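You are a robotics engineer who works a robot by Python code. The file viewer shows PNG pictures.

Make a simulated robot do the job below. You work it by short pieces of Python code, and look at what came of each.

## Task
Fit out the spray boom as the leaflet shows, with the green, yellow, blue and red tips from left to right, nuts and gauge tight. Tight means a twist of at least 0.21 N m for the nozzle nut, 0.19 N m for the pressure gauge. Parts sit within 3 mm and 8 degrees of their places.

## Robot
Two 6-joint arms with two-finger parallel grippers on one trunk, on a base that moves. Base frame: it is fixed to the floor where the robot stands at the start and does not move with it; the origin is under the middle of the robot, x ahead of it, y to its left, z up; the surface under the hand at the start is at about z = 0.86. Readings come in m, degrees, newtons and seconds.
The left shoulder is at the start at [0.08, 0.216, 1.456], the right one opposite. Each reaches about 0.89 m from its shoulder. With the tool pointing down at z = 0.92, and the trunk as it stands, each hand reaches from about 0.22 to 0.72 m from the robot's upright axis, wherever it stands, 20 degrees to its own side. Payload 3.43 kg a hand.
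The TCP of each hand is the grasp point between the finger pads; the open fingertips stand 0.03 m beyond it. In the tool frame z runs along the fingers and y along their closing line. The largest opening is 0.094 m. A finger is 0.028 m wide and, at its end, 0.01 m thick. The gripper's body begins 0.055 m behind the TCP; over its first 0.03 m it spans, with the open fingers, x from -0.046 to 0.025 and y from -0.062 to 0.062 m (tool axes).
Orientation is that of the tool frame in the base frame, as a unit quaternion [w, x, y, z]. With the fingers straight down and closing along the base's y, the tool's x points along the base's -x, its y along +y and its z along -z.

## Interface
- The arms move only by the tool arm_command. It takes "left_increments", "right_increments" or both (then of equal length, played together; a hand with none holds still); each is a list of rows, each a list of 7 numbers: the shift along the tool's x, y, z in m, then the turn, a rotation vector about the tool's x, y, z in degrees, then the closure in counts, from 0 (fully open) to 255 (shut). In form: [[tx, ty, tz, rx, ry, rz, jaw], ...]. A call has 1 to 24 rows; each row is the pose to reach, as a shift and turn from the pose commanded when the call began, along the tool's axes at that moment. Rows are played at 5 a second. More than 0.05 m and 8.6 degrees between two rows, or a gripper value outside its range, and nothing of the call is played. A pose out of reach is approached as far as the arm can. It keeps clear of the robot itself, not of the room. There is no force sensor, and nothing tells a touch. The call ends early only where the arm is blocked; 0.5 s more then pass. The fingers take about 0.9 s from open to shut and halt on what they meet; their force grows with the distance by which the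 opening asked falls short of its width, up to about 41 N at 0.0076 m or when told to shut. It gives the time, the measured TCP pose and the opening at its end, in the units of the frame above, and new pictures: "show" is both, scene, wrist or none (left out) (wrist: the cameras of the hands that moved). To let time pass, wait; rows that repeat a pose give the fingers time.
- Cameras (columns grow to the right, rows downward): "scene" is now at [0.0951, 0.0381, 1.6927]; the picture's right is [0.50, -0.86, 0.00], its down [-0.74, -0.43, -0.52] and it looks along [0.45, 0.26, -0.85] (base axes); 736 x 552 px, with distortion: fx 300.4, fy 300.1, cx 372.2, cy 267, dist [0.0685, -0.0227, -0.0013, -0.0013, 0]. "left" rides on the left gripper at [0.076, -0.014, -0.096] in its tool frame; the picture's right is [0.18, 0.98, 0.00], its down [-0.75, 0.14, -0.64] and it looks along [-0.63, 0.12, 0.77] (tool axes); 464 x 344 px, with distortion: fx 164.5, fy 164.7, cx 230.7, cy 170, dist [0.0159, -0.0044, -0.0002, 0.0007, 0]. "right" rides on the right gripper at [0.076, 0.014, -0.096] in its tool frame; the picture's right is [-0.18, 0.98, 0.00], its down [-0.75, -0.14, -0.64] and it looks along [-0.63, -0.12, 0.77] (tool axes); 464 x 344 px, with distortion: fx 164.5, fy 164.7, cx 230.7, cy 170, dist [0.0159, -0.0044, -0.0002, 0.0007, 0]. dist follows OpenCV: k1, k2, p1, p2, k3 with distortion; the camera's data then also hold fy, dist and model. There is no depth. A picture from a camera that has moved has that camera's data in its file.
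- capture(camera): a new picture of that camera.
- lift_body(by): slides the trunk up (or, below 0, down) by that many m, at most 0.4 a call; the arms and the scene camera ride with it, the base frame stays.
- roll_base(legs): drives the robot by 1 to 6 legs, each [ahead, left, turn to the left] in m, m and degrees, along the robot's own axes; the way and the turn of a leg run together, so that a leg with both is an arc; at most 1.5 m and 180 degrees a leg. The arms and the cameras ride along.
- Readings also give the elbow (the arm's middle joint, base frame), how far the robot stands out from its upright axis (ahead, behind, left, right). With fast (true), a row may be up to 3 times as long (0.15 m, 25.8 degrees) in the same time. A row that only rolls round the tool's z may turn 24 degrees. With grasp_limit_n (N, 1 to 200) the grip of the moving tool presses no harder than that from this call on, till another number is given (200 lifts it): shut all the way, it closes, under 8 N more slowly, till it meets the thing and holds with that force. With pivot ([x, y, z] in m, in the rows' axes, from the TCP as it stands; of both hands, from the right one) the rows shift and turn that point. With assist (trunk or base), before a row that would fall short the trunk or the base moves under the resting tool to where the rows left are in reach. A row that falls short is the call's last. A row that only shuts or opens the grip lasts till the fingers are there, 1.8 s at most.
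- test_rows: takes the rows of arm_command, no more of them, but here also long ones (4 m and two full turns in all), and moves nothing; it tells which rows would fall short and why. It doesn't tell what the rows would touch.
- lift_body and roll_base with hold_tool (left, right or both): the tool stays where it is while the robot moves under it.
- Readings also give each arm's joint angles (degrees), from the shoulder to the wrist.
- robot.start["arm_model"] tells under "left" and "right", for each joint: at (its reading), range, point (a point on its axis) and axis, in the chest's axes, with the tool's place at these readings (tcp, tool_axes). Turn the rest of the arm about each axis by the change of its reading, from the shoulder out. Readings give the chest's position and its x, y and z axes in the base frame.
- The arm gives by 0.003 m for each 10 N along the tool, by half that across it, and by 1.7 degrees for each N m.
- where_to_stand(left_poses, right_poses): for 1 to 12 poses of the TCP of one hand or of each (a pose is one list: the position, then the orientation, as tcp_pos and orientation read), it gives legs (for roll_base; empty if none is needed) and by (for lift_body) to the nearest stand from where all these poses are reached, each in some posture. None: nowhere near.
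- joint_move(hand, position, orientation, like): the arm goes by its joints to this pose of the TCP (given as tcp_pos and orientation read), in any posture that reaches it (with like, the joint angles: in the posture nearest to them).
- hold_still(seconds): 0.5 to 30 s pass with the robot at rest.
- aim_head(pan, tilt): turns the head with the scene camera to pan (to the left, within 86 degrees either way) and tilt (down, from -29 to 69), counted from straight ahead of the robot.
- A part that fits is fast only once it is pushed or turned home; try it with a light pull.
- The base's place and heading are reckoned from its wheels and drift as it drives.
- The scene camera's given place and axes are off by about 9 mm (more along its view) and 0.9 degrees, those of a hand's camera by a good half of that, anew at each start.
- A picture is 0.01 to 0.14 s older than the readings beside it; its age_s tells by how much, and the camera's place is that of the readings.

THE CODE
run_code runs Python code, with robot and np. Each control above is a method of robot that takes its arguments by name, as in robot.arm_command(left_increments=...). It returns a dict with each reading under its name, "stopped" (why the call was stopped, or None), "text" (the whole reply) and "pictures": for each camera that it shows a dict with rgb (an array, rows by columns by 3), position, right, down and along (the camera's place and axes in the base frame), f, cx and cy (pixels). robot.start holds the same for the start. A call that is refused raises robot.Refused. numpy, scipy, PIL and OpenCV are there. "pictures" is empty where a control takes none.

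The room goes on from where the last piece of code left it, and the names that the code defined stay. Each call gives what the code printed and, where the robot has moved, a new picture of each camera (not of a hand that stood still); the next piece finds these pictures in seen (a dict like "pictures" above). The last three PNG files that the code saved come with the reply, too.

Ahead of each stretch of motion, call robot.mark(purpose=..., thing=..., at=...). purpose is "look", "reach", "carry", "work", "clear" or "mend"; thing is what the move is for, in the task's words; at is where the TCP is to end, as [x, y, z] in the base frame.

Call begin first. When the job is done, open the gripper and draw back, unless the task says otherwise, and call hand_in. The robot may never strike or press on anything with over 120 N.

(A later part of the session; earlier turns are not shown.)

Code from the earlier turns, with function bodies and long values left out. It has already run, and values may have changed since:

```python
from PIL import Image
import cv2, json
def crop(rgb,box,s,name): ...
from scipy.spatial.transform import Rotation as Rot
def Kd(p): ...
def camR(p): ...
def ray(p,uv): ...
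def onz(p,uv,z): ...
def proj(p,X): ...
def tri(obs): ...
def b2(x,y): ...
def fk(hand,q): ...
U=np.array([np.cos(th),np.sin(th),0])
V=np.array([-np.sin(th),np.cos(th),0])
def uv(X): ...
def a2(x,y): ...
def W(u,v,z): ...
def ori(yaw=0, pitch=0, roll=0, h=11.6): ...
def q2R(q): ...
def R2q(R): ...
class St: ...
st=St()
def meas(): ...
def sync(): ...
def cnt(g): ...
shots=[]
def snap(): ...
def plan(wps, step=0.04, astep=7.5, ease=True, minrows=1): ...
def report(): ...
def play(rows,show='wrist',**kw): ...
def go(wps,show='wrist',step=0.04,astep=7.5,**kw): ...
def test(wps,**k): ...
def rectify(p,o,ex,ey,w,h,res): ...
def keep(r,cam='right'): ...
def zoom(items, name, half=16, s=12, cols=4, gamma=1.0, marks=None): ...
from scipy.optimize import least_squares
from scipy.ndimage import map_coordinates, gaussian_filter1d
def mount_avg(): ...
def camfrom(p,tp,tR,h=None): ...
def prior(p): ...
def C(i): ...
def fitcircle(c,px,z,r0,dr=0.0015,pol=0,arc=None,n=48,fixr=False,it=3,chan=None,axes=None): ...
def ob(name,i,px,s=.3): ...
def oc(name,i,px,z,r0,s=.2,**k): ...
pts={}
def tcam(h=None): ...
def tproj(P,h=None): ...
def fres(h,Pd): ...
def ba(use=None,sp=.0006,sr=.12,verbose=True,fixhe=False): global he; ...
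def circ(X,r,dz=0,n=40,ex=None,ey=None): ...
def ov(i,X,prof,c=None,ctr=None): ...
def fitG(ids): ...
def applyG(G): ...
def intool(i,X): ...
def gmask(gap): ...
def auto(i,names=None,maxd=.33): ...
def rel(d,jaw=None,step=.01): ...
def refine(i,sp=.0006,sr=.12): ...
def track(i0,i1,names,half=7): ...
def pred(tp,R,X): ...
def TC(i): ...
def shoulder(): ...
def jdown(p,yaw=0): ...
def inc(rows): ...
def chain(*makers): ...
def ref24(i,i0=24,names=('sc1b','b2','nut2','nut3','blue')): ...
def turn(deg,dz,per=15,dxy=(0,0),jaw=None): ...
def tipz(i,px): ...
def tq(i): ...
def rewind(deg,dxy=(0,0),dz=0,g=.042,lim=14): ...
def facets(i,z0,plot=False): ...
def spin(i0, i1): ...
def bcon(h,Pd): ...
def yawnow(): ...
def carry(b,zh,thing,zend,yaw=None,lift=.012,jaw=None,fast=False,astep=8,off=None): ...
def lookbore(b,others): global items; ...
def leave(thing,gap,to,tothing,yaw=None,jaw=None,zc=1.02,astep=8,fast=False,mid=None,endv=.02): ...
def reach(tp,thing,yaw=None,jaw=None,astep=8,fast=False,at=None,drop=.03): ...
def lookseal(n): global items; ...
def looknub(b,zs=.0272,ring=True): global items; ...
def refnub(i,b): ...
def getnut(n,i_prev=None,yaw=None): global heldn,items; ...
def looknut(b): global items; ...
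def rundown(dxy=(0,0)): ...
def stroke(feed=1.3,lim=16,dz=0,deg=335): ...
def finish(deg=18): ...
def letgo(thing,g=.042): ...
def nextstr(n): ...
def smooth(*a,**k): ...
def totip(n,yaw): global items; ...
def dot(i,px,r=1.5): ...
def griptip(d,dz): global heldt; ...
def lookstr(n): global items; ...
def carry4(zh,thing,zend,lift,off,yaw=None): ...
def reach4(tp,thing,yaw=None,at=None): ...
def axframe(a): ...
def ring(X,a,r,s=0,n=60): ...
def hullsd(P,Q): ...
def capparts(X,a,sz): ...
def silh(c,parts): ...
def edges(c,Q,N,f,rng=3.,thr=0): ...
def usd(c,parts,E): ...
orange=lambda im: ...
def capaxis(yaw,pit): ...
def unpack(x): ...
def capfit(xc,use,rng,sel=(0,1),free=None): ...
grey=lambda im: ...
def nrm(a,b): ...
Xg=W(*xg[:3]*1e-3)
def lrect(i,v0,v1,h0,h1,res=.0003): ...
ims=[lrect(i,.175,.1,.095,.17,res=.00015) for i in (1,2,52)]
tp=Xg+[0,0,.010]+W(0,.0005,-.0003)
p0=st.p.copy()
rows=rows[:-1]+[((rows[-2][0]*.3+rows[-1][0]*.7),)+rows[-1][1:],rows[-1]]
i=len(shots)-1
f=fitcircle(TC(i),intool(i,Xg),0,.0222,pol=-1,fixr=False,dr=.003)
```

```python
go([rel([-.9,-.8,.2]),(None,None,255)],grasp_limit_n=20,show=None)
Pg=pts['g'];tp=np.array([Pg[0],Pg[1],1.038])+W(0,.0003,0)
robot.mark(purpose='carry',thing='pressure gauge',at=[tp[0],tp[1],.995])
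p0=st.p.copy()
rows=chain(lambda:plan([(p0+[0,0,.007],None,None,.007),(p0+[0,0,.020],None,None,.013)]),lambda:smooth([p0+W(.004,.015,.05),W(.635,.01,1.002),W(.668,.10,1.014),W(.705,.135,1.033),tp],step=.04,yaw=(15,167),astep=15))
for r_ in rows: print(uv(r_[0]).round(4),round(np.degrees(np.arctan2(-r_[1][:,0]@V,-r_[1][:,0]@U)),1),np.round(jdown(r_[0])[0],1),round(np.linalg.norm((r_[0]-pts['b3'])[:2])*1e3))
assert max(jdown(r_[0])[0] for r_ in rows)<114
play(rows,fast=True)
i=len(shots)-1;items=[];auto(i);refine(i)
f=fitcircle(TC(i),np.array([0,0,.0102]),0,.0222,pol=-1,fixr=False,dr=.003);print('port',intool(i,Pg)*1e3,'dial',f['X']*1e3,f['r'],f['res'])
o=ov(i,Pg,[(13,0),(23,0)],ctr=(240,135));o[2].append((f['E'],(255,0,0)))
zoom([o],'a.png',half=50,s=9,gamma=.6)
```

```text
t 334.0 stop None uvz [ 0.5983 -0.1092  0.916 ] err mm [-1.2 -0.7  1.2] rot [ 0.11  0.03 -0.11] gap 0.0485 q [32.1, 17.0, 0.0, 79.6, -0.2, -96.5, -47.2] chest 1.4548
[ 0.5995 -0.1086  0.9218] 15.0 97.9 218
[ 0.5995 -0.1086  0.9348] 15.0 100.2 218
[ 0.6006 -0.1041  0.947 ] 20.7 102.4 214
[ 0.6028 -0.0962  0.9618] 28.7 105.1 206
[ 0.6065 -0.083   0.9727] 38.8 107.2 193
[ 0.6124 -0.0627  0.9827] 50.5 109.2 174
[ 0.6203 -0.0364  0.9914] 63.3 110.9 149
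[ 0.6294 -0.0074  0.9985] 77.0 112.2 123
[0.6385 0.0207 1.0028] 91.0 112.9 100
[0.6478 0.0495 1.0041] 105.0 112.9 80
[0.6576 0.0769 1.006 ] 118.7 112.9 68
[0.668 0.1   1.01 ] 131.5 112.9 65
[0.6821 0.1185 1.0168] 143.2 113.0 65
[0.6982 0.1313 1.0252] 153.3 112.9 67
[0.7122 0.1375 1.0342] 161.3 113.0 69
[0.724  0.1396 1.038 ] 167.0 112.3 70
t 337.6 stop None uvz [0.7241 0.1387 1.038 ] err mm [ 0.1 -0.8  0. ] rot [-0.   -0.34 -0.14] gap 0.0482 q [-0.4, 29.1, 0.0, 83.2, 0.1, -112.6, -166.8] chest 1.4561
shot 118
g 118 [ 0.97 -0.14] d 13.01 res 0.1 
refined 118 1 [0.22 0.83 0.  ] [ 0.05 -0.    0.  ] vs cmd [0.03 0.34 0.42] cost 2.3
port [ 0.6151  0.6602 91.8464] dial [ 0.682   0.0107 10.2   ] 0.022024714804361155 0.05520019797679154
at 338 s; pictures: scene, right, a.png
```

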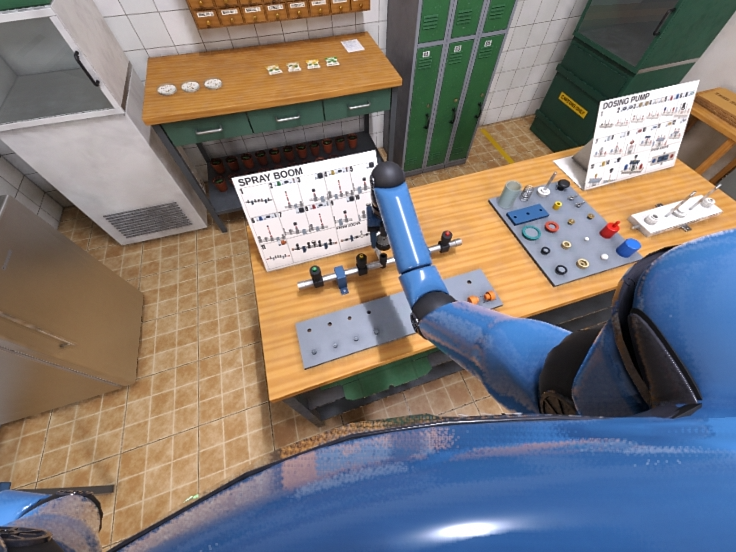

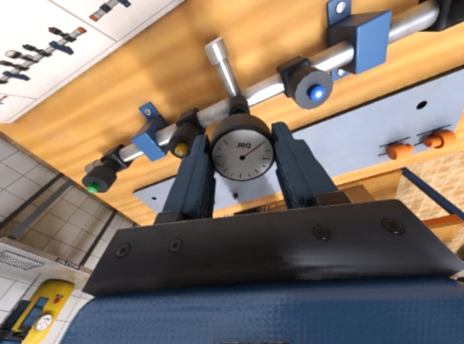

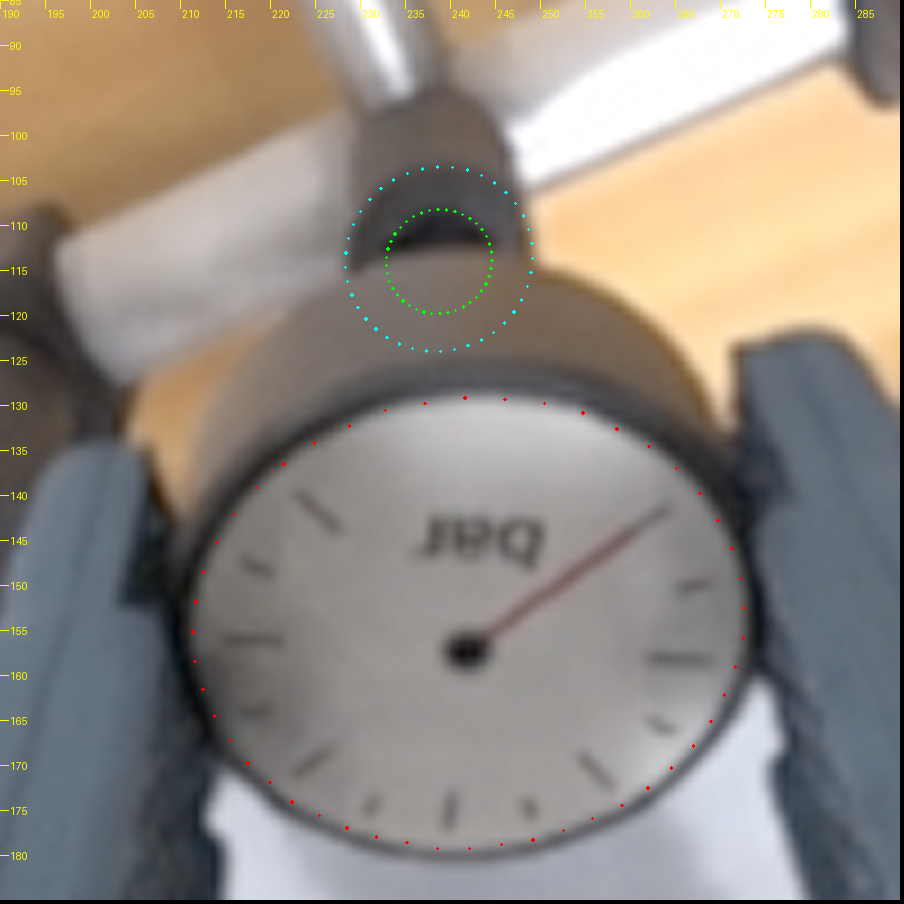

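```python
from scipy.ndimage import gaussian_filter
gx,gy=np.meshgrid(np.arange(-21,21.01,.35),np.arange(-21,21.01,.35));gm=np.hypot(gx,gy)<20.3
def dialimg(i,x):
    Rr=Rot.from_euler('xyz',x[3:6],degrees=True).as_matrix()
    P_=(np.c_[gx.ravel(),gy.ravel(),0*gx.ravel()]@Rr.T+x[:3])*1e-3
    m=proj(TC(i),P_);im=np.log(shots[i]['rgb'].astype(float).mean(2)+10)
    v=map_coordinates(im,[m[:,1],m[:,0]],order=3).reshape(gx.shape)
    w=gm.astype(float);v=gaussian_filter(v*w,1)/np.maximum(gaussian_filter(w,1),1e-3)-gaussian_filter(v*w,7)/np.maximum(gaussian_filter(w,7),1e-3)
    v=v[gm];return v/np.std(v)
x117=np.array([-.94,-.9,10.44,0,0,0]);T117=dialimg(117,x117)
def dialpose(i,x0=(.5,0,10.4,0,0,0),free=(0,1,2,3,4,5)):
    x0=np.array(x0,float);free=list(free)
    def f(y):
        x=x0.copy();x[free]=y;return dialimg(i,x)-T117
    s=least_squares(lambda d:f(x0[free]+d-10),np.full(len(free),10.),diff_step=2e-3,loss='soft_l1');x=x0.copy();x[free]=x0[free]+s.x-10
    return x,np.sqrt(np.mean(s.fun**2))
print(dialpose(118));print(dialpose(118,free=(0,1,2,5)))
for i in (117,118):
    c=TC(i);g_=fitcircle(c,np.array([-.00094,-.0009,.0305]) if i==117 else np.array([.0003,0,.0305]),0,.0243,pol=0,arc=[(140,220)],fixr=True,dr=.002);print(i,g_['X']*1e3)
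i=118
for arc in ([(100,260)],):
    g_=fitcircle(C(i),Pg,0,.0065,pol=1,arc=[(120,240)],fixr=True);print(intool(i,g_['X'])*1e3,g_['res'])
    g_=fitcircle(C(i),Pg,0,.0115,pol=1,arc=[(100,260)],fixr=True);print(intool(i,g_['X'])*1e3,g_['res'])
print('prior',intool(i,Pg)*1e3, uv(prior(shots[i])[0]),uv(st.p),uv(Pg))
```

```text
(array([-0.2875, -0.1486, 11.5299, -0.023 , -0.5593, -0.6681]), np.float64(0.31743933412787173))
(array([-0.0287, -0.1344, 11.1781,  0.    ,  0.    , -0.6631]), np.float64(0.31897813850237927))
117 [-0.1903 -0.9202 30.5   ]
118 [ 1.2883 -0.2186 30.5   ]
[ 0.573   0.8135 91.8466] 0.07081264379778944
[ 1.1325  0.9682 91.8435] 0.14193328804989253
prior [ 0.6151  0.6602 91.8464] [0.7238 0.1391 1.0384] [0.724  0.1396 1.038 ] [0.724  0.1393 0.9466]
at 338 s; pictures: none, as the robot has not moved
```

```python
go([rel([.7,.3,24],step=.024),rel([.7,.3,33],step=.005)])
i=len(shots)-1;tq(i);print(intool(i,Pg)*1e3)
```

```text
t 338.6 stop None uvz [0.7247 0.1385 1.0058] err mm [ 0.  -0.6  0.8] rot [-0.11  0.12 -0.02] gap 0.0482 q [-0.4, 27.7, 0.0, 79.4, -0.1, -107.0, -166.8] chest 1.4561
shot 119
twist lag deg: cam 0.00 tcp -0.02  j7 lag 359.8  dz mm 0.39
[-0.5922 -0.3787 58.818 ]
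at 339 s; pictures: scene, right
```

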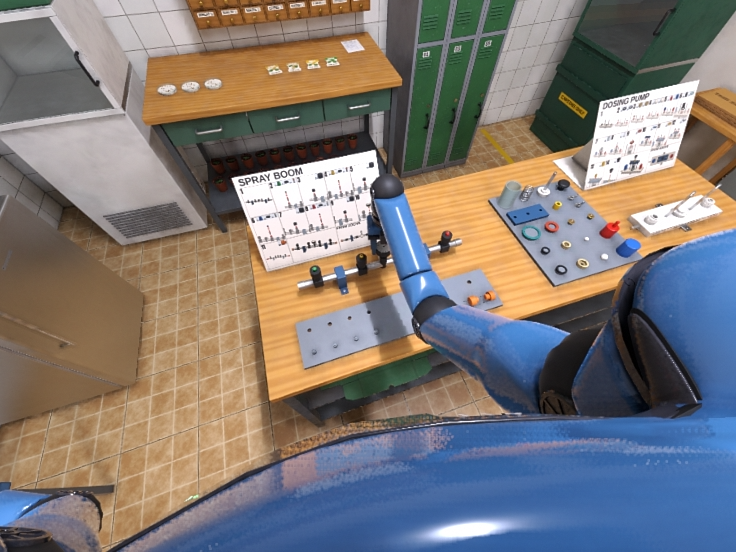

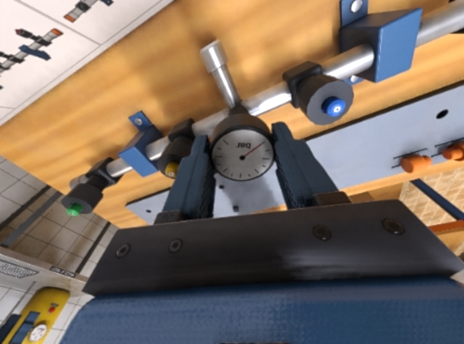

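```python
def relfit(i0,i1,feats,half=7,X0=None):
    # pose of shot i1 from patches of shot i0 (flat, level patches at given places)
    g0,g1=[cv2.cvtColor(shots[i]['rgb'],cv2.COLOR_RGB2GRAY).astype(float) for i in (i0,i1)]
    out=[]
    for X,h in feats:
        a=np.arange(-half,half+1)*h/half;xs,ys=np.meshgrid(a,a);Q=(X+np.stack([xs,ys,0*xs],-1)).reshape(-1,3)
        m0=proj(C(i0),Q);m1=proj(C(i1),Q)
        t=map_coordinates(g0,[m0[:,1],m0[:,0]],order=3,mode='nearest');t=(t-t.mean())/t.std()
        def f(d):
            m=proj(C(i1),Q+W(d[0],d[1],0)*1e-3);v=map_coordinates(g1,[m[:,1],m[:,0]],order=3,mode='nearest');return (v-v.mean())/v.std()-t
        s=least_squares(f,[0.01,0.01],jac=lambda d:np.stack([(f(d+e)-f(d-e))/.2 for e in np.eye(2)*.1],1))
        print(uv(X).round(4),'seen shifted by uv mm',s.x.round(2),'misfit',round(np.std(s.fun),2))
        out.append(s.x)
    return np.array(out)
feats=[(onz(C(118),(317.7,93.7),.9812),.005),(onz(C(118),(181.5,150.5),.9812),.005),(onz(C(118),(341,8),.864),.009),(onz(C(118),(147,110),.864),.009),(onz(C(118),(421.5,104),.871),.012),(onz(C(118),(92,189),.9812),.006)]
relfit(118,119,feats)
print(dialpose(119,free=(0,1,2,5)))
o=ov(119,Pg,[(13,0),(23,0),(23,-10),(23,-20)],ctr=(240,125));zoom([o],'a.png',half=35,s=12,gamma=.6)
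```

```text
[0.7272 0.0696 0.9812] seen shifted by uv mm [ 0.45 -0.25] misfit 0.16
[0.7251 0.2046 0.9812] seen shifted by uv mm [ 0.48 -0.22] misfit 0.39
[ 0.7594 -0.0018  0.864 ] seen shifted by uv mm [ 0.28 -0.61] misfit 0.37
[0.7564 0.2799 0.864 ] seen shifted by uv mm [ 0.56 -0.23] misfit 0.27
[ 0.6    -0.1085  0.871 ] seen shifted by uv mm [ 0.07 -0.56] misfit 0.06
[0.721  0.3417 0.9812] seen shifted by uv mm [ 0.87 -1.9 ] misfit 0.28
(array([-0.1146, -0.1454, 11.2914,  0.    ,  0.    , -0.6918]), np.float64(0.3261882606446723))
at 339 s; pictures: a.png
```

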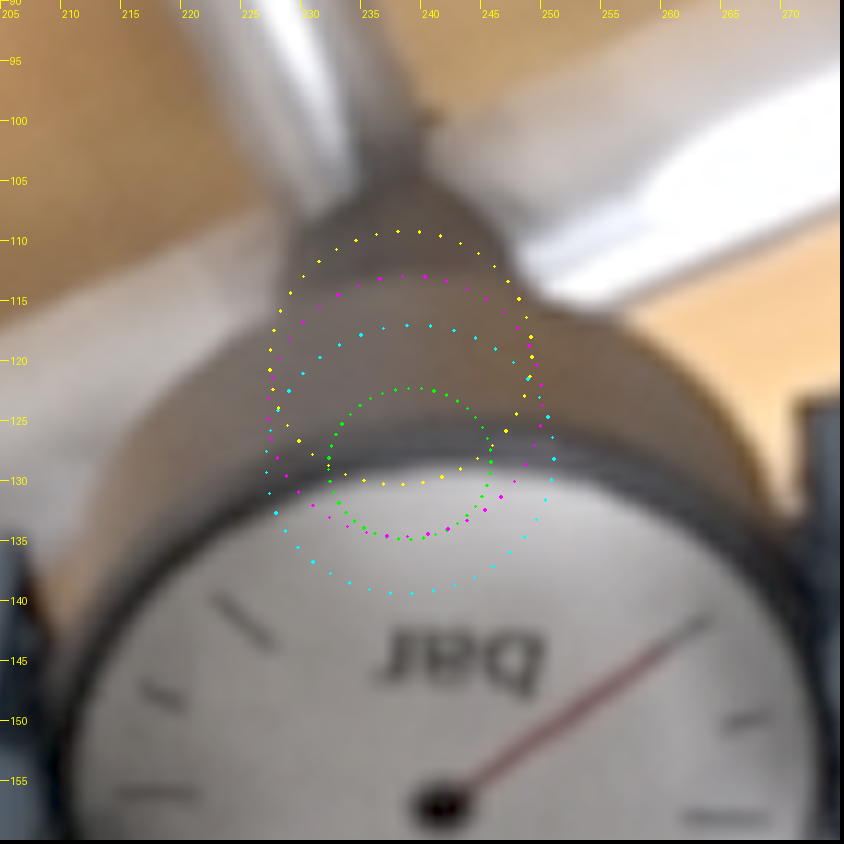

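```python
go([rel([0,-.1,9],step=.0018)])
i=len(shots)-1;tq(i);print(intool(i,Pg)*1e3);print(dialpose(i,free=(0,1,2,5)));relfit(118,i,[feats[0],feats[3],feats[4]])
```

```text
t 340.0 stop None uvz [0.723  0.1389 0.9969] err mm [-1.7 -0.4  0.9] rot [-0.11  0.12 -0.02] gap 0.0485 q [-0.3, 27.3, 0.0, 78.6, -0.1, -105.8, -166.7] chest 1.4564
shot 120
twist lag deg: cam 0.03 tcp -0.02  j7 lag 0.0  dz mm 1.96
[ 1.0799 -0.7037 51.3955]
(array([ 0.0779, -0.1024, 11.3901,  0.    ,  0.    , -0.8009]), np.float64(0.31888280356249604))
[0.7272 0.0696 0.9812] seen shifted by uv mm [-0.81  0.03] misfit 0.19
[0.7564 0.2799 0.864 ] seen shifted by uv mm [-0.75  0.12] misfit 0.26
[ 0.6    -0.1085  0.871 ] seen shifted by uv mm [-1.62 -0.94] misfit 0.06
at 340 s; pictures: scene, right
```

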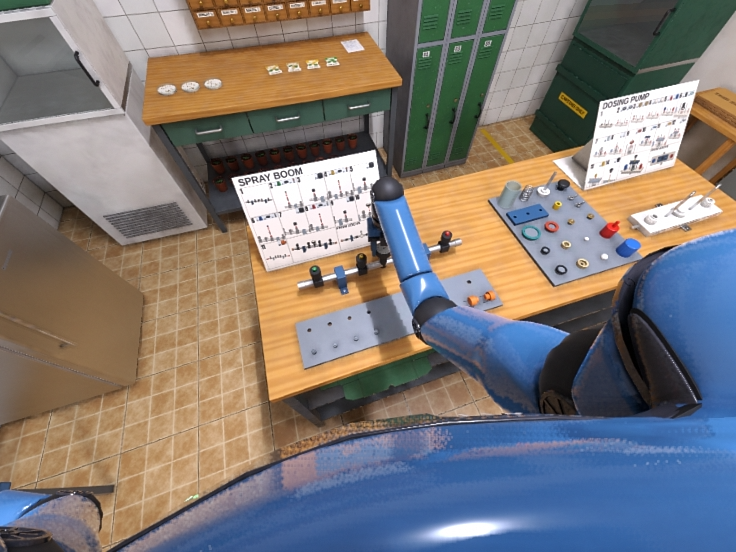

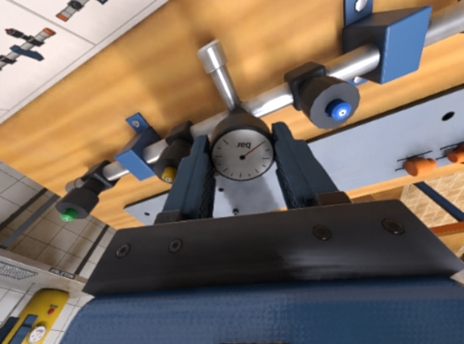

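```python
def posefit(i0,i1,feats,half=7,rotw=1.5,verbose=True):
    g0,g1=[cv2.cvtColor(shots[i]['rgb'],cv2.COLOR_RGB2GRAY).astype(float) for i in (i0,i1)]
    m_=cv2.dilate(gmask(shots[i0]['gap']),np.ones((5,5),np.uint8));m1_=cv2.dilate(gmask(shots[i1]['gap']),np.ones((5,5),np.uint8))
    Xs=[];q=[];Wm=[]
    for X,h in feats:
        a=np.arange(-half,half+1)*h/half;xs,ys=np.meshgrid(a,a);Q=(X+np.stack([xs,ys,0*xs],-1)).reshape(-1,3)
        m0=proj(C(i0),Q);m1=proj(C(i1),Q)
        bad=False
        for m,mk in ((m0,m_),(m1,m1_)):
            if m.min()<2 or m[:,0].max()>461 or m[:,1].max()>341 or mk[m[:,1].round().astype(int),m[:,0].round().astype(int)].mean()>.02: bad=True;break
        if bad: continue
        t=map_coordinates(g0,[m0[:,1],m0[:,0]],order=3,mode='nearest');sd=t.std();t=(t-t.mean())/sd
        def f(d):
            v=map_coordinates(g1,[m1[:,1]+d[1],m1[:,0]+d[0]],order=3,mode='nearest');return (v-v.mean())/v.std()-t
        s=least_squares(f,[0.01,0.01],jac=lambda d:np.stack([(f(d+e)-f(d-e))/.2 for e in np.eye(2)*.1],1))
        if np.std(s.fun)>.45 or np.abs(s.x).max()>5: continue
        H=s.jac.T@s.jac/len(t)/max(np.std(s.fun),.15)**2;w_,E_=np.linalg.eigh(H);w_=np.minimum(np.sqrt(np.maximum(w_,0))*2.5,6)
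        Xs.append(X);q.append(proj(C(i1),X)[0]+s.x);Wm.append(E_@np.diag(w_)@E_.T)
    Xs,q,Wm=np.array(Xs),np.array(q),np.array(Wm)
    tp,tR=prior(shots[i1])
    f=lambda x:np.r_[np.einsum('nij,nj->ni',Wm,proj(camfrom(shots[i1],tp+x[:3]*1e-3,tR@Rot.from_rotvec(x[3:]*1e-3).as_matrix()),Xs)-q).ravel(),x[:3]*.5,x[3:]/rotw]
    s=least_squares(f,np.zeros(6),loss='soft_l1')
    p1=tp+s.x[:3]*1e-3;R1=tR@Rot.from_rotvec(s.x[3:]*1e-3).as_matrix()
    if verbose: print('posefit',i0,i1,len(Xs),'tcp',uv(p1).round(4),'vs cmd',(uv(p1-shots[i1]['cp'])*1e3).round(2),'rot vs cmd',Rot.from_matrix(shots[i1]['cR'].T@R1).as_rotvec(degrees=True).round(2),'res',round(np.median(np.abs(s.fun)),2))
    return p1,R1
def gridfeats(i):
    out=[]
    for u_ in np.arange(.53,.83,.025):
        for v_ in np.arange(-.2,.5,.025):
            if .64<u_<.745 : continue
            if u_>.7 and (abs(v_-.14)<.03 or abs(v_)<.045 or abs(v_-.28)<.045): continue
            if u_<.64 and u_>.6: continue
            out.append((W(u_,v_,.871 if u_<.64 else .86),.012))
    return out
F=feats[:1]+feats[2:5]+[(onz(C(118),(362,12),.925),.006),(onz(C(118),(388,13),.925),.006),(onz(C(118),(383,61),.925),.006),(onz(C(118),(213,44),.925),.009)]+gridfeats(118)
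for a_,b_ in ((118,119),(118,120),(119,120)): 
    r_=posefit(a_,b_,F)
    if a_==118: shots[b_]['ba']=r_
```

```text
posefit 118 119 50 tcp [0.724  0.1394 1.0054] vs cmd [-0.65  0.29  0.37] rot vs cmd [-0.11  0.2  -0.03] res 0.76
posefit 118 120 43 tcp [0.7233 0.1391 0.9979] vs cmd [-1.33 -0.13  1.86] rot vs cmd [-0.04  0.29 -0.01] res 0.94
posefit 119 120 49 tcp [0.7234 0.1392 0.9979] vs cmd [-1.24 -0.08  1.91] rot vs cmd [-0.02  0.22 -0.01] res 0.53
at 340 s; pictures: none, as the robot has not moved
```

```python
robot.mark(purpose='work',thing='pressure gauge',at=(st.p-[0,0,.005]).tolist())
print(uv(st.p))
play(chain(lambda:turn(16,.4,per=8,dxy=(-.3,.2)),lambda:turn(319,1.1,per=20,dxy=(-.2,.1))),fast=True)
i=len(shots)-1;tq(i);x_,e_=dialpose(i,x0=(0,0,11.3,0,0,-.7),free=(0,1,2,5));print(x_,e_);shots[i]['ba']=posefit(120,i,F)
```

```text
[0.7246 0.1392 0.996 ]
t 344.1 stop None uvz [0.7246 0.1389 0.9953] err mm [ 0.5 -0.6  0.8] rot [-0.02  0.11  0.28] gap 0.0486 q [-0.3, 27.3, 0.0, 78.4, 0.0, -105.6, 168.5] chest 1.4564
shot 121
twist lag deg: cam 0.30 tcp 0.28  j7 lag 0.2  dz mm 1.49
[-0.0235 -0.0729 11.4758  0.      0.     -0.8656] 0.2764751266219256
posefit 120 121 16 tcp [0.7237 0.139  0.9968] vs cmd [-0.43 -0.56  2.29] rot vs cmd [-0.11  0.05  0.24] res 0.58
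at 344 s; pictures: scene, right
```

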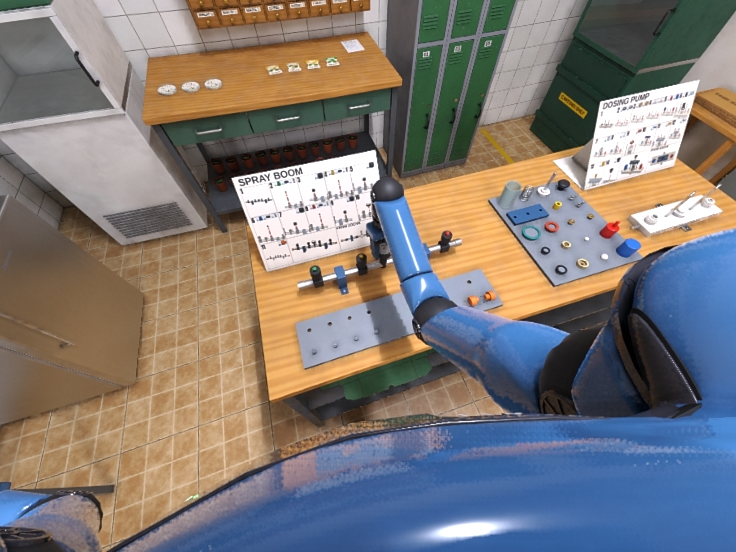

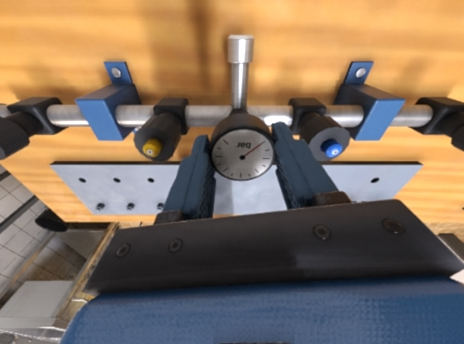

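```python
def gstroke(dz=0,feed=1.2,lim=10,dxy=(0,0),deg=335):
    rewind(335,lim=lim,dz=dz,g=.059,dxy=dxy)
    play(turn(deg,feed,per=20),fast=True)
    i=len(shots)-1;tq(i);return i
def dialscan(i,z0=10.3):
    e=[np.std(dialimg(i,np.array([0,0,z0,0,0,a]))-T117) for a in np.arange(-180,180,1.5)];a0=np.arange(-180,180,1.5)[np.argmin(e)]
    f=fitcircle(TC(i),np.array([0,0,z0*1e-3]),0,.0221,pol=-1,fixr=True,dr=.003);X=f['X']*1e3
    e=[np.std(dialimg(i,np.array([X[0],X[1],z0,0,0,a]))-T117) for a in np.arange(-180,180,1.)];a0=np.arange(-180,180,1.)[np.argmin(e)]
    x,e=dialpose(i,x0=(X[0],X[1],z0,0,0,a0),free=(0,1,2,5));print('dial',x.round(2),round(e,2));return x
i=gstroke(dz=-.3,dxy=(0,.2));x_=dialscan(i);shots[i]['ba']=posefit(121,i,F);print('dial z',shots[i]['ba'][0][2]-x_[2]*1e-3,'before',.9968-.01148)
```

```text
t 349.5 stop None uvz [0.7234 0.14   0.9945] err mm [-0.7  0.3 -0.3] rot [ 0.23 -0.    0.09] gap 0.0486 q [-0.3, 27.2, 0.0, 78.4, 0.2, -105.5, -166.7] chest 1.4561
t 353.4 stop None uvz [0.7231 0.1391 0.9942] err mm [-1.  -0.6  0.6] rot [ 0.14 -0.09  0.17] gap 0.0486 q [-0.3, 27.3, 0.0, 78.0, 0.0, -105.4, 168.6] chest 1.4561
shot 122
twist lag deg: cam 0.36 tcp 0.17  j7 lag 0.3  dz mm 0.59
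dial [ -0.13  -0.08   9.95   0.     0.   -25.81] 0.29
posefit 121 122 57 tcp [0.7239 0.1391 0.9943] vs cmd [-0.24 -0.61  0.68] rot vs cmd [-0.08 -0.1   0.35] res 0.4
dial z 0.9843301862495949 before 0.98532
at 353 s; pictures: scene
```

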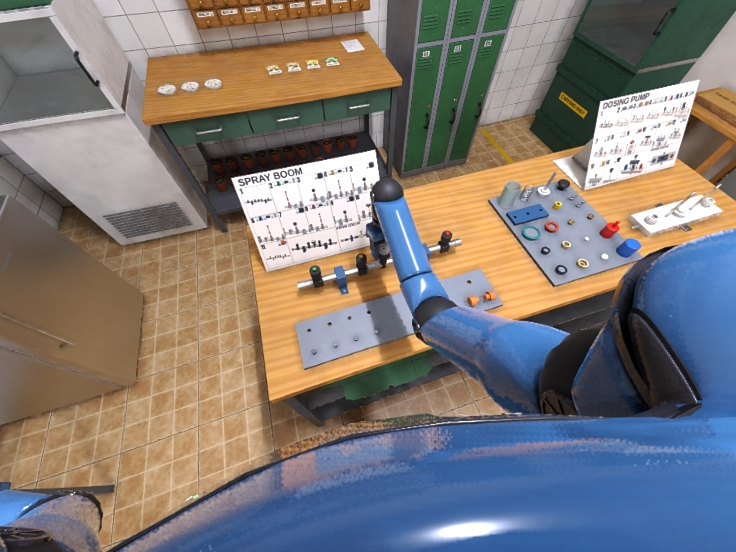

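```python
i=gstroke(dz=0,feed=1.1,dxy=(0,.2));x_=dialscan(i);shots[i]['ba']=posefit(121,i,F);print('dial z',shots[i]['ba'][0][2]-x_[2]*1e-3)
```

```text
t 358.1 stop None uvz [0.723  0.1393 0.9947] err mm [-1.2 -0.7  1.1] rot [ 0.12  0.11 -0.02] gap 0.0489 q [-0.3, 27.1, 0.0, 78.3, 0.0, -105.3, -166.8] chest 1.4562
t 362.0 stop None uvz [0.723  0.1391 0.9921] err mm [-1.1 -0.9 -0.4] rot [-0.09 -0.14  0.28] gap 0.0487 q [-0.4, 27.3, 0.0, 77.7, -0.2, -105.1, 168.5] chest 1.4562
shot 123
twist lag deg: cam 0.21 tcp 0.28  j7 lag 0.1  dz mm -0.8
dial [ -0.55  -0.06  10.49   0.     0.   -49.54] 0.28
posefit 121 123 57 tcp [0.7241 0.1392 0.9933] vs cmd [-0.08 -0.7   0.8 ] rot vs cmd [-0.21 -0.13  0.26] res 0.45
dial z 0.9828069667298032
at 362 s; pictures: scene
```

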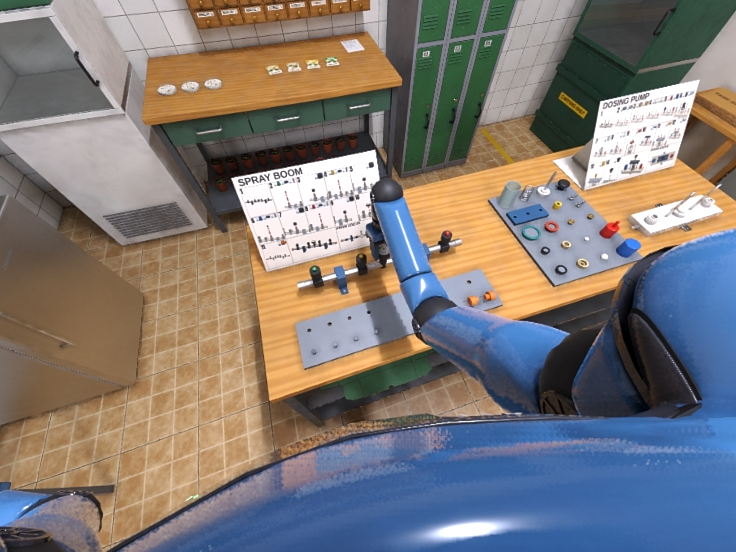

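```python
i=gstroke(dz=0.2,feed=.5,deg=140,dxy=(0,.1));x_=dialscan(i);shots[i]['ba']=posefit(121,i,F);print('dial z',shots[i]['ba'][0][2]-x_[2]*1e-3)
```

```text
t 366.8 stop None uvz [0.7232 0.139  0.9921] err mm [-0.9 -1.  -0.2] rot [ 0.11 -0.23  0.09] gap 0.0488 q [-0.3, 27.2, 0.0, 77.9, 0.2, -105.3, -166.8] chest 1.4561
t 368.6 stop None uvz [0.725  0.1381 0.9921] err mm [ 0.8 -1.9  0.3] rot [ 0.04 -0.11  0.06] gap 0.0488 q [-0.4, 27.1, 0.0, 78.0, 0.0, -104.8, -26.6] chest 1.4561
shot 124
twist lag deg: cam 0.04 tcp 0.06  j7 lag 0.0  dz mm 0.13
dial [  0.06  -0.24   9.9    0.     0.   -73.88] 0.37
posefit 121 124 1 tcp [0.7255 0.1393 0.9924] vs cmd [ 1.41 -0.72  0.63] rot vs cmd [ 0.02 -0.14  0.05] res 0.09
dial z 0.9825281030660649
at 369 s; pictures: scene, right
```

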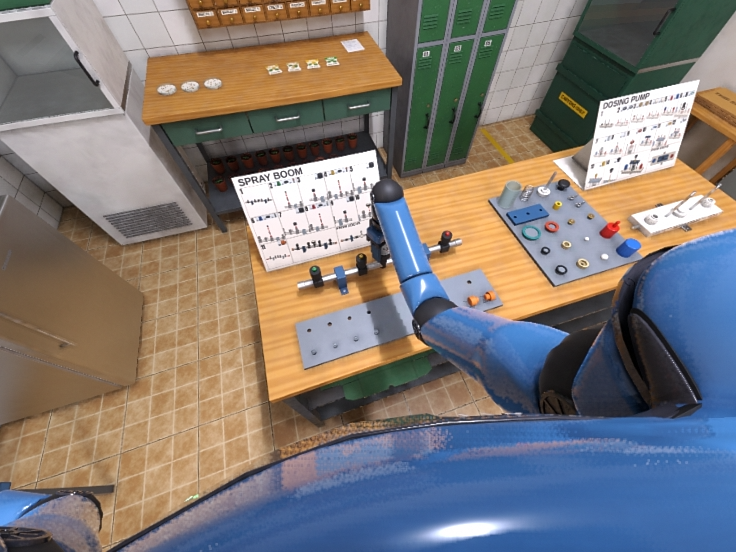

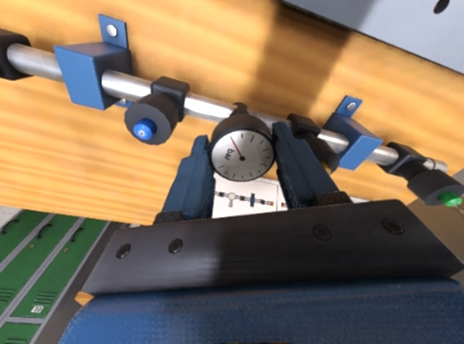

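```python
play(turn(100,.35,per=14.5),fast=True);i=len(shots)-1;tq(i);x_=dialscan(i)
```

```text
t 370.4 stop None uvz [0.7232 0.1384 0.9909] err mm [-0.9 -1.6 -0.6] rot [-0.22 -0.14  0.29] gap 0.0488 q [-0.3, 27.0, 0.0, 78.1, 0.0, -104.8, 73.5] chest 1.4561
shot 125
twist lag deg: cam 0.32 tcp 0.29  j7 lag 0.2  dz mm 0.21
dial [ -1.28  -0.1   10.62   0.     0.   -72.52] 0.37
at 370 s; pictures: scene, right
```

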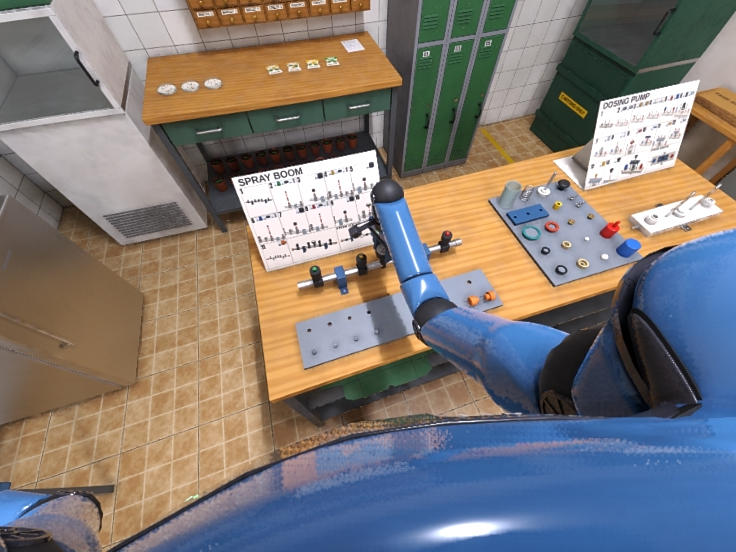

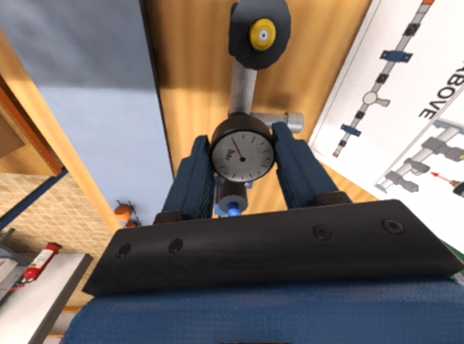

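```python
play(turn(95,.3,per=14,dxy=(0,-.2)),fast=True);i=len(shots)-1;tq(i);x_=dialscan(i);shots[i]['ba']=posefit(121,i,F);print('dial z',shots[i]['ba'][0][2]-x_[2]*1e-3)
```

```text
t 372.2 stop None uvz [0.7233 0.1383 0.9906] err mm [-0.9 -1.5 -0.6] rot [-0.02  0.11  0.17] gap 0.0488 q [-0.3, 27.1, 0.0, 78.0, 0.0, -104.9, 168.4] chest 1.456
shot 126
twist lag deg: cam 0.20 tcp 0.17  j7 lag 0.1  dz mm 0.02
dial [ -0.68  -0.11  10.08   0.     0.   -72.1 ] 0.3
posefit 121 126 55 tcp [0.7243 0.1393 0.992 ] vs cmd [ 0.15 -0.51  0.85] rot vs cmd [-0.11  0.13  0.14] res 0.62
dial z 0.9819196268965888
at 372 s; pictures: scene, right
```

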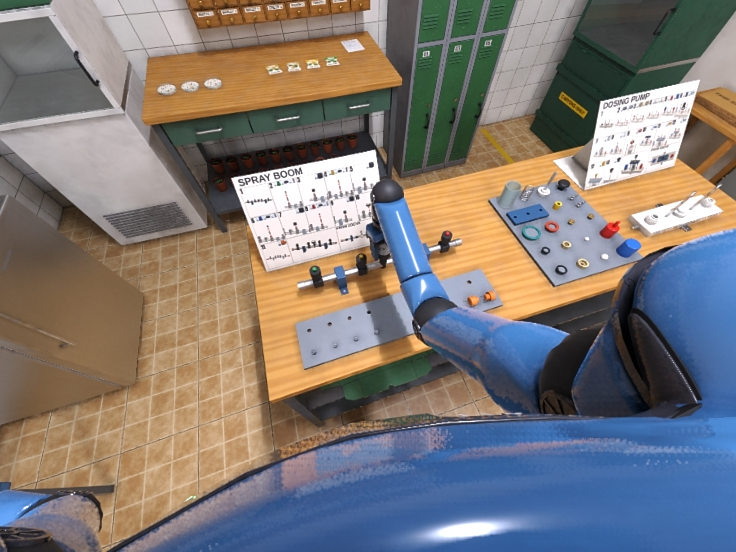

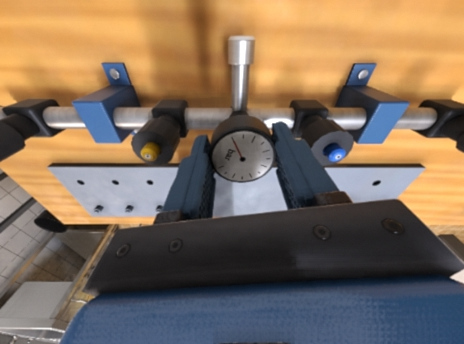

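```python
i=gstroke(dz=0,feed=.45,deg=135,dxy=(.1,0));x_=dialscan(i)
```

```text
t 376.9 stop None uvz [0.7222 0.1385 0.9922] err mm [-2.  -1.3  1. ] rot [-0.11  0.    0.09] gap 0.0489 q [-0.4, 27.3, 0.0, 77.5, -0.1, -105.0, -166.6] chest 1.4561
t 378.7 stop None uvz [0.7235 0.1376 0.9909] err mm [-0.8 -2.2  0.2] rot [ 0.23 -0.28 -0.19] gap 0.0488 q [-0.4, 27.1, 0.0, 77.7, -0.1, -104.5, -31.9] chest 1.4567
shot 127
twist lag deg: cam -0.07 tcp -0.19  j7 lag 359.7  dz mm 0.61
dial [  -0.31   -0.12   10.23    0.      0.   -135.52] 0.36
at 379 s; pictures: scene, right
```

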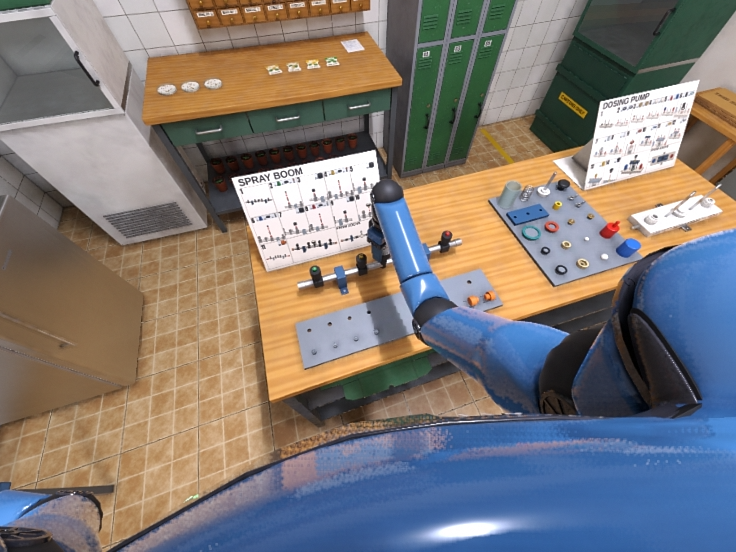

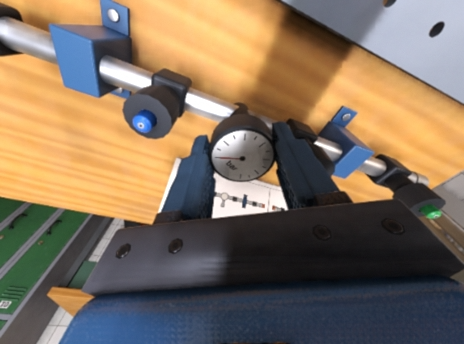

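```python
play(chain(lambda:plan([(None,None,255),(None,None,255)]),lambda:turn(24,0,per=4)),grasp_limit_n=25)
i=len(shots)-1;tq(i);x_=dialscan(i)
```

```text
t 380.6 stop None uvz [0.7232 0.14   0.9916] err mm [-1.   0.2  0.9] rot [ 0.09  0.13 -0.79] gap 0.0486 q [-0.4, 27.2, 0.0, 77.6, -0.2, -104.9, -8.5] chest 1.4563
shot 128
twist lag deg: cam -0.77 tcp -0.79  j7 lag 359.1  dz mm 1.22
dial [  -1.34   -0.06    9.9     0.      0.   -158.91] 0.37
at 381 s; pictures: scene, right
```

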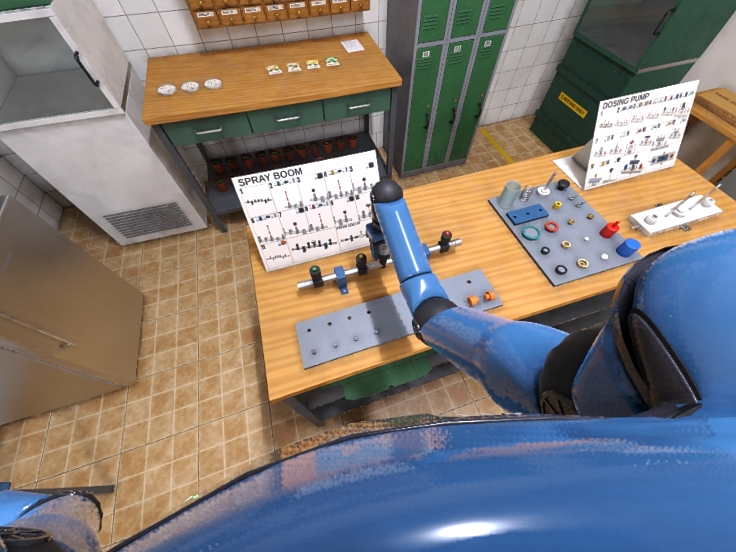

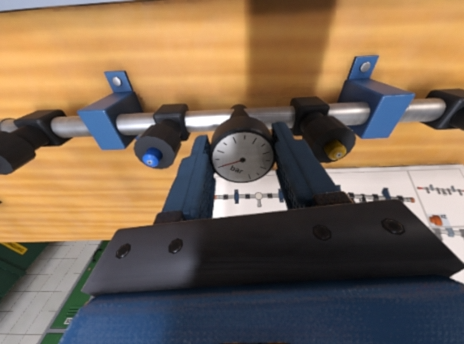

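```python
letgo('pressure gauge',g=.059)
ER=W(.729,-.13,.912);EL=W(.719,.409,.912)
def seenin(X,dmax=.3):
    out=[]
    for i in range(len(shots)):
        try:
            c=C(i);d=(X-c['position'])@camR(c);q=proj(c,X)[0]
            if d[2]>0.03 and 15<q[0]<449 and 12<q[1]<330 and np.linalg.norm(d)<dmax and not gmask(shots[i]['gap'])[int(q[1]),int(q[0])]: out.append((i,round(float(np.linalg.norm(d)),3),q.round(),uv(c['position']).round(3)))
        except Exception as e: pass
    return out
for X in (ER,EL):
    print('--')
    for l in seenin(X): print(l)
```

```text
t 381.6 stop None uvz [0.7231 0.1406 0.9918] err mm [-1.1  0.7  1.1] rot [ 0.02 -0.11  0.15] gap 0.0594 q [-0.3, 27.1, 0.0, 77.8, 0.0, -104.8, -7.7] chest 1.4565
shot 129
twist lag deg: cam 0.17 tcp 0.15  j7 lag 0.0  dz mm 0.88
spin 128 129 97 shift [0.34 0.6  0.32] turn deg [-0.31  0.09  0.93] res 0.13
twist N m 0.5449762419206119
--
(76, 0.287, array([ 86., 143.]), array([0.654, 0.074, 1.1  ]))
(77, 0.279, array([ 80., 147.]), array([0.655, 0.073, 1.088]))
(78, 0.295, array([ 93., 137.]), array([0.655, 0.074, 1.112]))
(89, 0.297, array([349., 199.]), array([0.777, 0.118, 1.068]))
(92, 0.244, array([245., 148.]), array([0.733, 0.001, 1.118]))
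(93, 0.231, array([246., 152.]), array([ 0.732, -0.   ,  1.104]))
(94, 0.213, array([247., 163.]), array([0.732, 0.   , 1.081]))
(95, 0.235, array([245., 151.]), array([0.732, 0.   , 1.108]))
(97, 0.212, array([188., 122.]), array([ 0.657, -0.064,  1.1  ]))
(98, 0.201, array([187., 125.]), array([ 0.658, -0.066,  1.089]))
(99, 0.194, array([187., 130.]), array([ 0.656, -0.067,  1.08 ]))
(100, 0.219, array([191., 121.]), array([ 0.655, -0.065,  1.108]))
(103, 0.212, array([190., 123.]), array([ 0.657, -0.066,  1.1  ]))
(104, 0.207, array([189., 124.]), array([ 0.657, -0.066,  1.095]))
(105, 0.201, array([187., 126.]), array([ 0.658, -0.065,  1.088]))
(106, 0.222, array([191., 118.]), array([ 0.657, -0.066,  1.111]))
(108, 0.21, array([278.,  65.]), array([ 0.782, -0.115,  1.115]))
(109, 0.172, array([287.,  73.]), array([ 0.782, -0.116,  1.075]))
(110, 0.181, array([298., 100.]), array([ 0.797, -0.088,  1.074]))
(111, 0.175, array([300., 101.]), array([ 0.797, -0.088,  1.068]))
(112, 0.175, array([300., 101.]), array([ 0.797, -0.088,  1.068]))
(113, 0.167, array([182.,  89.]), array([ 0.673, -0.112,  1.068]))
(114, 0.175, array([178., 114.]), array([ 0.662, -0.088,  1.068]))
(115, 0.181, array([182., 132.]), array([ 0.659, -0.067,  1.067]))
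(116, 0.183, array([185., 134.]), array([ 0.658, -0.067,  1.069]))
--
(2, 0.245, array([273., 102.]), array([0.637, 0.368, 1.139]))
(3, 0.271, array([255., 196.]), array([0.513, 0.409, 1.087]))
(4, 0.205, array([405., 110.]), array([0.587, 0.485, 1.049]))
(7, 0.207, array([226.,  44.]), array([0.726, 0.417, 1.119]))
(8, 0.198, array([227.,  47.]), array([0.725, 0.42 , 1.109]))
(9, 0.189, array([227.,  47.]), array([0.725, 0.419, 1.101]))
(10, 0.17, array([226.,  49.]), array([0.725, 0.419, 1.082]))
(11, 0.201, array([227.,  46.]), array([0.724, 0.419, 1.113]))
(12, 0.202, array([420., 110.]), array([0.583, 0.483, 1.042]))
(14, 0.188, array([227.,  49.]), array([0.725, 0.42 , 1.1  ]))
(15, 0.169, array([226.,  51.]), array([0.725, 0.42 , 1.08 ]))
(16, 0.198, array([228.,  47.]), array([0.724, 0.42 , 1.11 ]))
(19, 0.187, array([227.,  47.]), array([0.725, 0.42 , 1.099]))
(20, 0.178, array([227.,  49.]), array([0.724, 0.42 , 1.089]))
(21, 0.204, array([228.,  47.]), array([0.724, 0.42 , 1.116]))
(24, 0.222, array([189., 111.]), array([0.79 , 0.352, 1.115]))
(25, 0.189, array([182., 125.]), array([0.79 , 0.351, 1.078]))
(26, 0.209, array([241., 167.]), array([0.722, 0.277, 1.074]))
(27, 0.175, array([296.,  84.]), array([0.657, 0.382, 1.074]))
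(28, 0.174, array([180.,  95.]), array([0.78 , 0.386, 1.074]))
(29, 0.183, array([300., 116.]), array([0.65 , 0.347, 1.07 ]))
(30, 0.171, array([179.,  96.]), array([0.78 , 0.386, 1.07 ]))
(33, 0.161, array([273.,  58.]), array([0.682, 0.41 , 1.068]))
(34, 0.169, array([179.,  98.]), array([0.78 , 0.387, 1.068]))
(35, 0.203, array([250., 170.]), array([0.71 , 0.278, 1.067]))
(36, 0.169, array([297.,  88.]), array([0.656, 0.382, 1.067]))
(37, 0.166, array([292.,  74.]), array([0.664, 0.392, 1.068]))
(38, 0.161, array([279.,  60.]), array([0.679, 0.405, 1.068]))
(39, 0.157, array([261.,  51.]), array([0.694, 0.413, 1.067]))
(40, 0.158, array([260.,  51.]), array([0.695, 0.414, 1.068]))
(46, 0.213, array([112., 218.]), array([0.525, 0.416, 0.998]))
(52, 0.28, array([439.,  71.]), array([0.652, 0.213, 1.101]))
(53, 0.276, array([444.,  72.]), array([0.652, 0.213, 1.095]))
(55, 0.288, array([428.,  67.]), array([0.653, 0.214, 1.113]))
(58, 0.277, array([ 83., 165.]), array([0.793, 0.198, 1.075]))
(59, 0.253, array([19., 91.]), array([0.791, 0.228, 1.073]))
(60, 0.251, array([16., 91.]), array([0.791, 0.228, 1.069]))
(61, 0.249, array([16., 92.]), array([0.791, 0.229, 1.067]))
at 382 s; pictures: scene, right
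```

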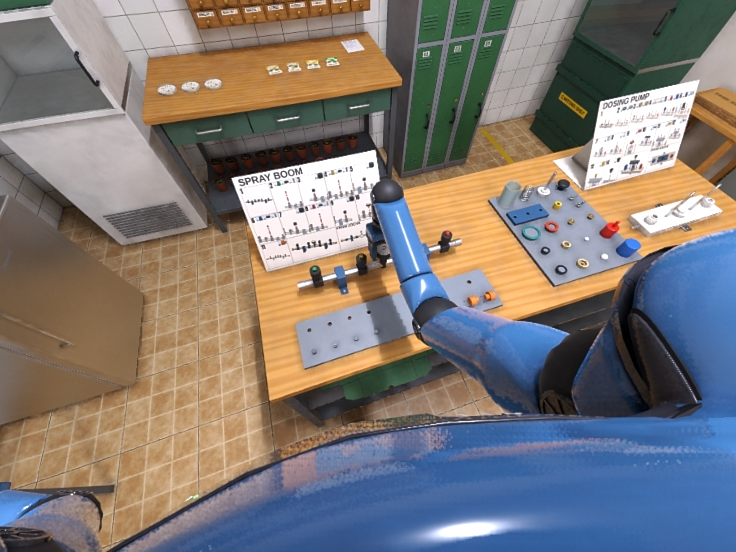

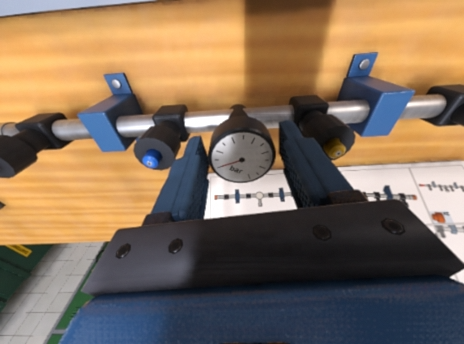

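```python
zoom([(i,proj(C(i),EL)[0]) for i in (4,12,10,24,25,29,33,46,2)],'a.png',half=28,s=9,cols=3,gamma=1.2)
zoom([(i,proj(C(i),ER)[0]) for i in (94,99,106,108,109,111,113,116,77)],'b.png',half=28,s=9,cols=3,gamma=1.2)
```

```text
at 382 s; pictures: a.png, b.png
```

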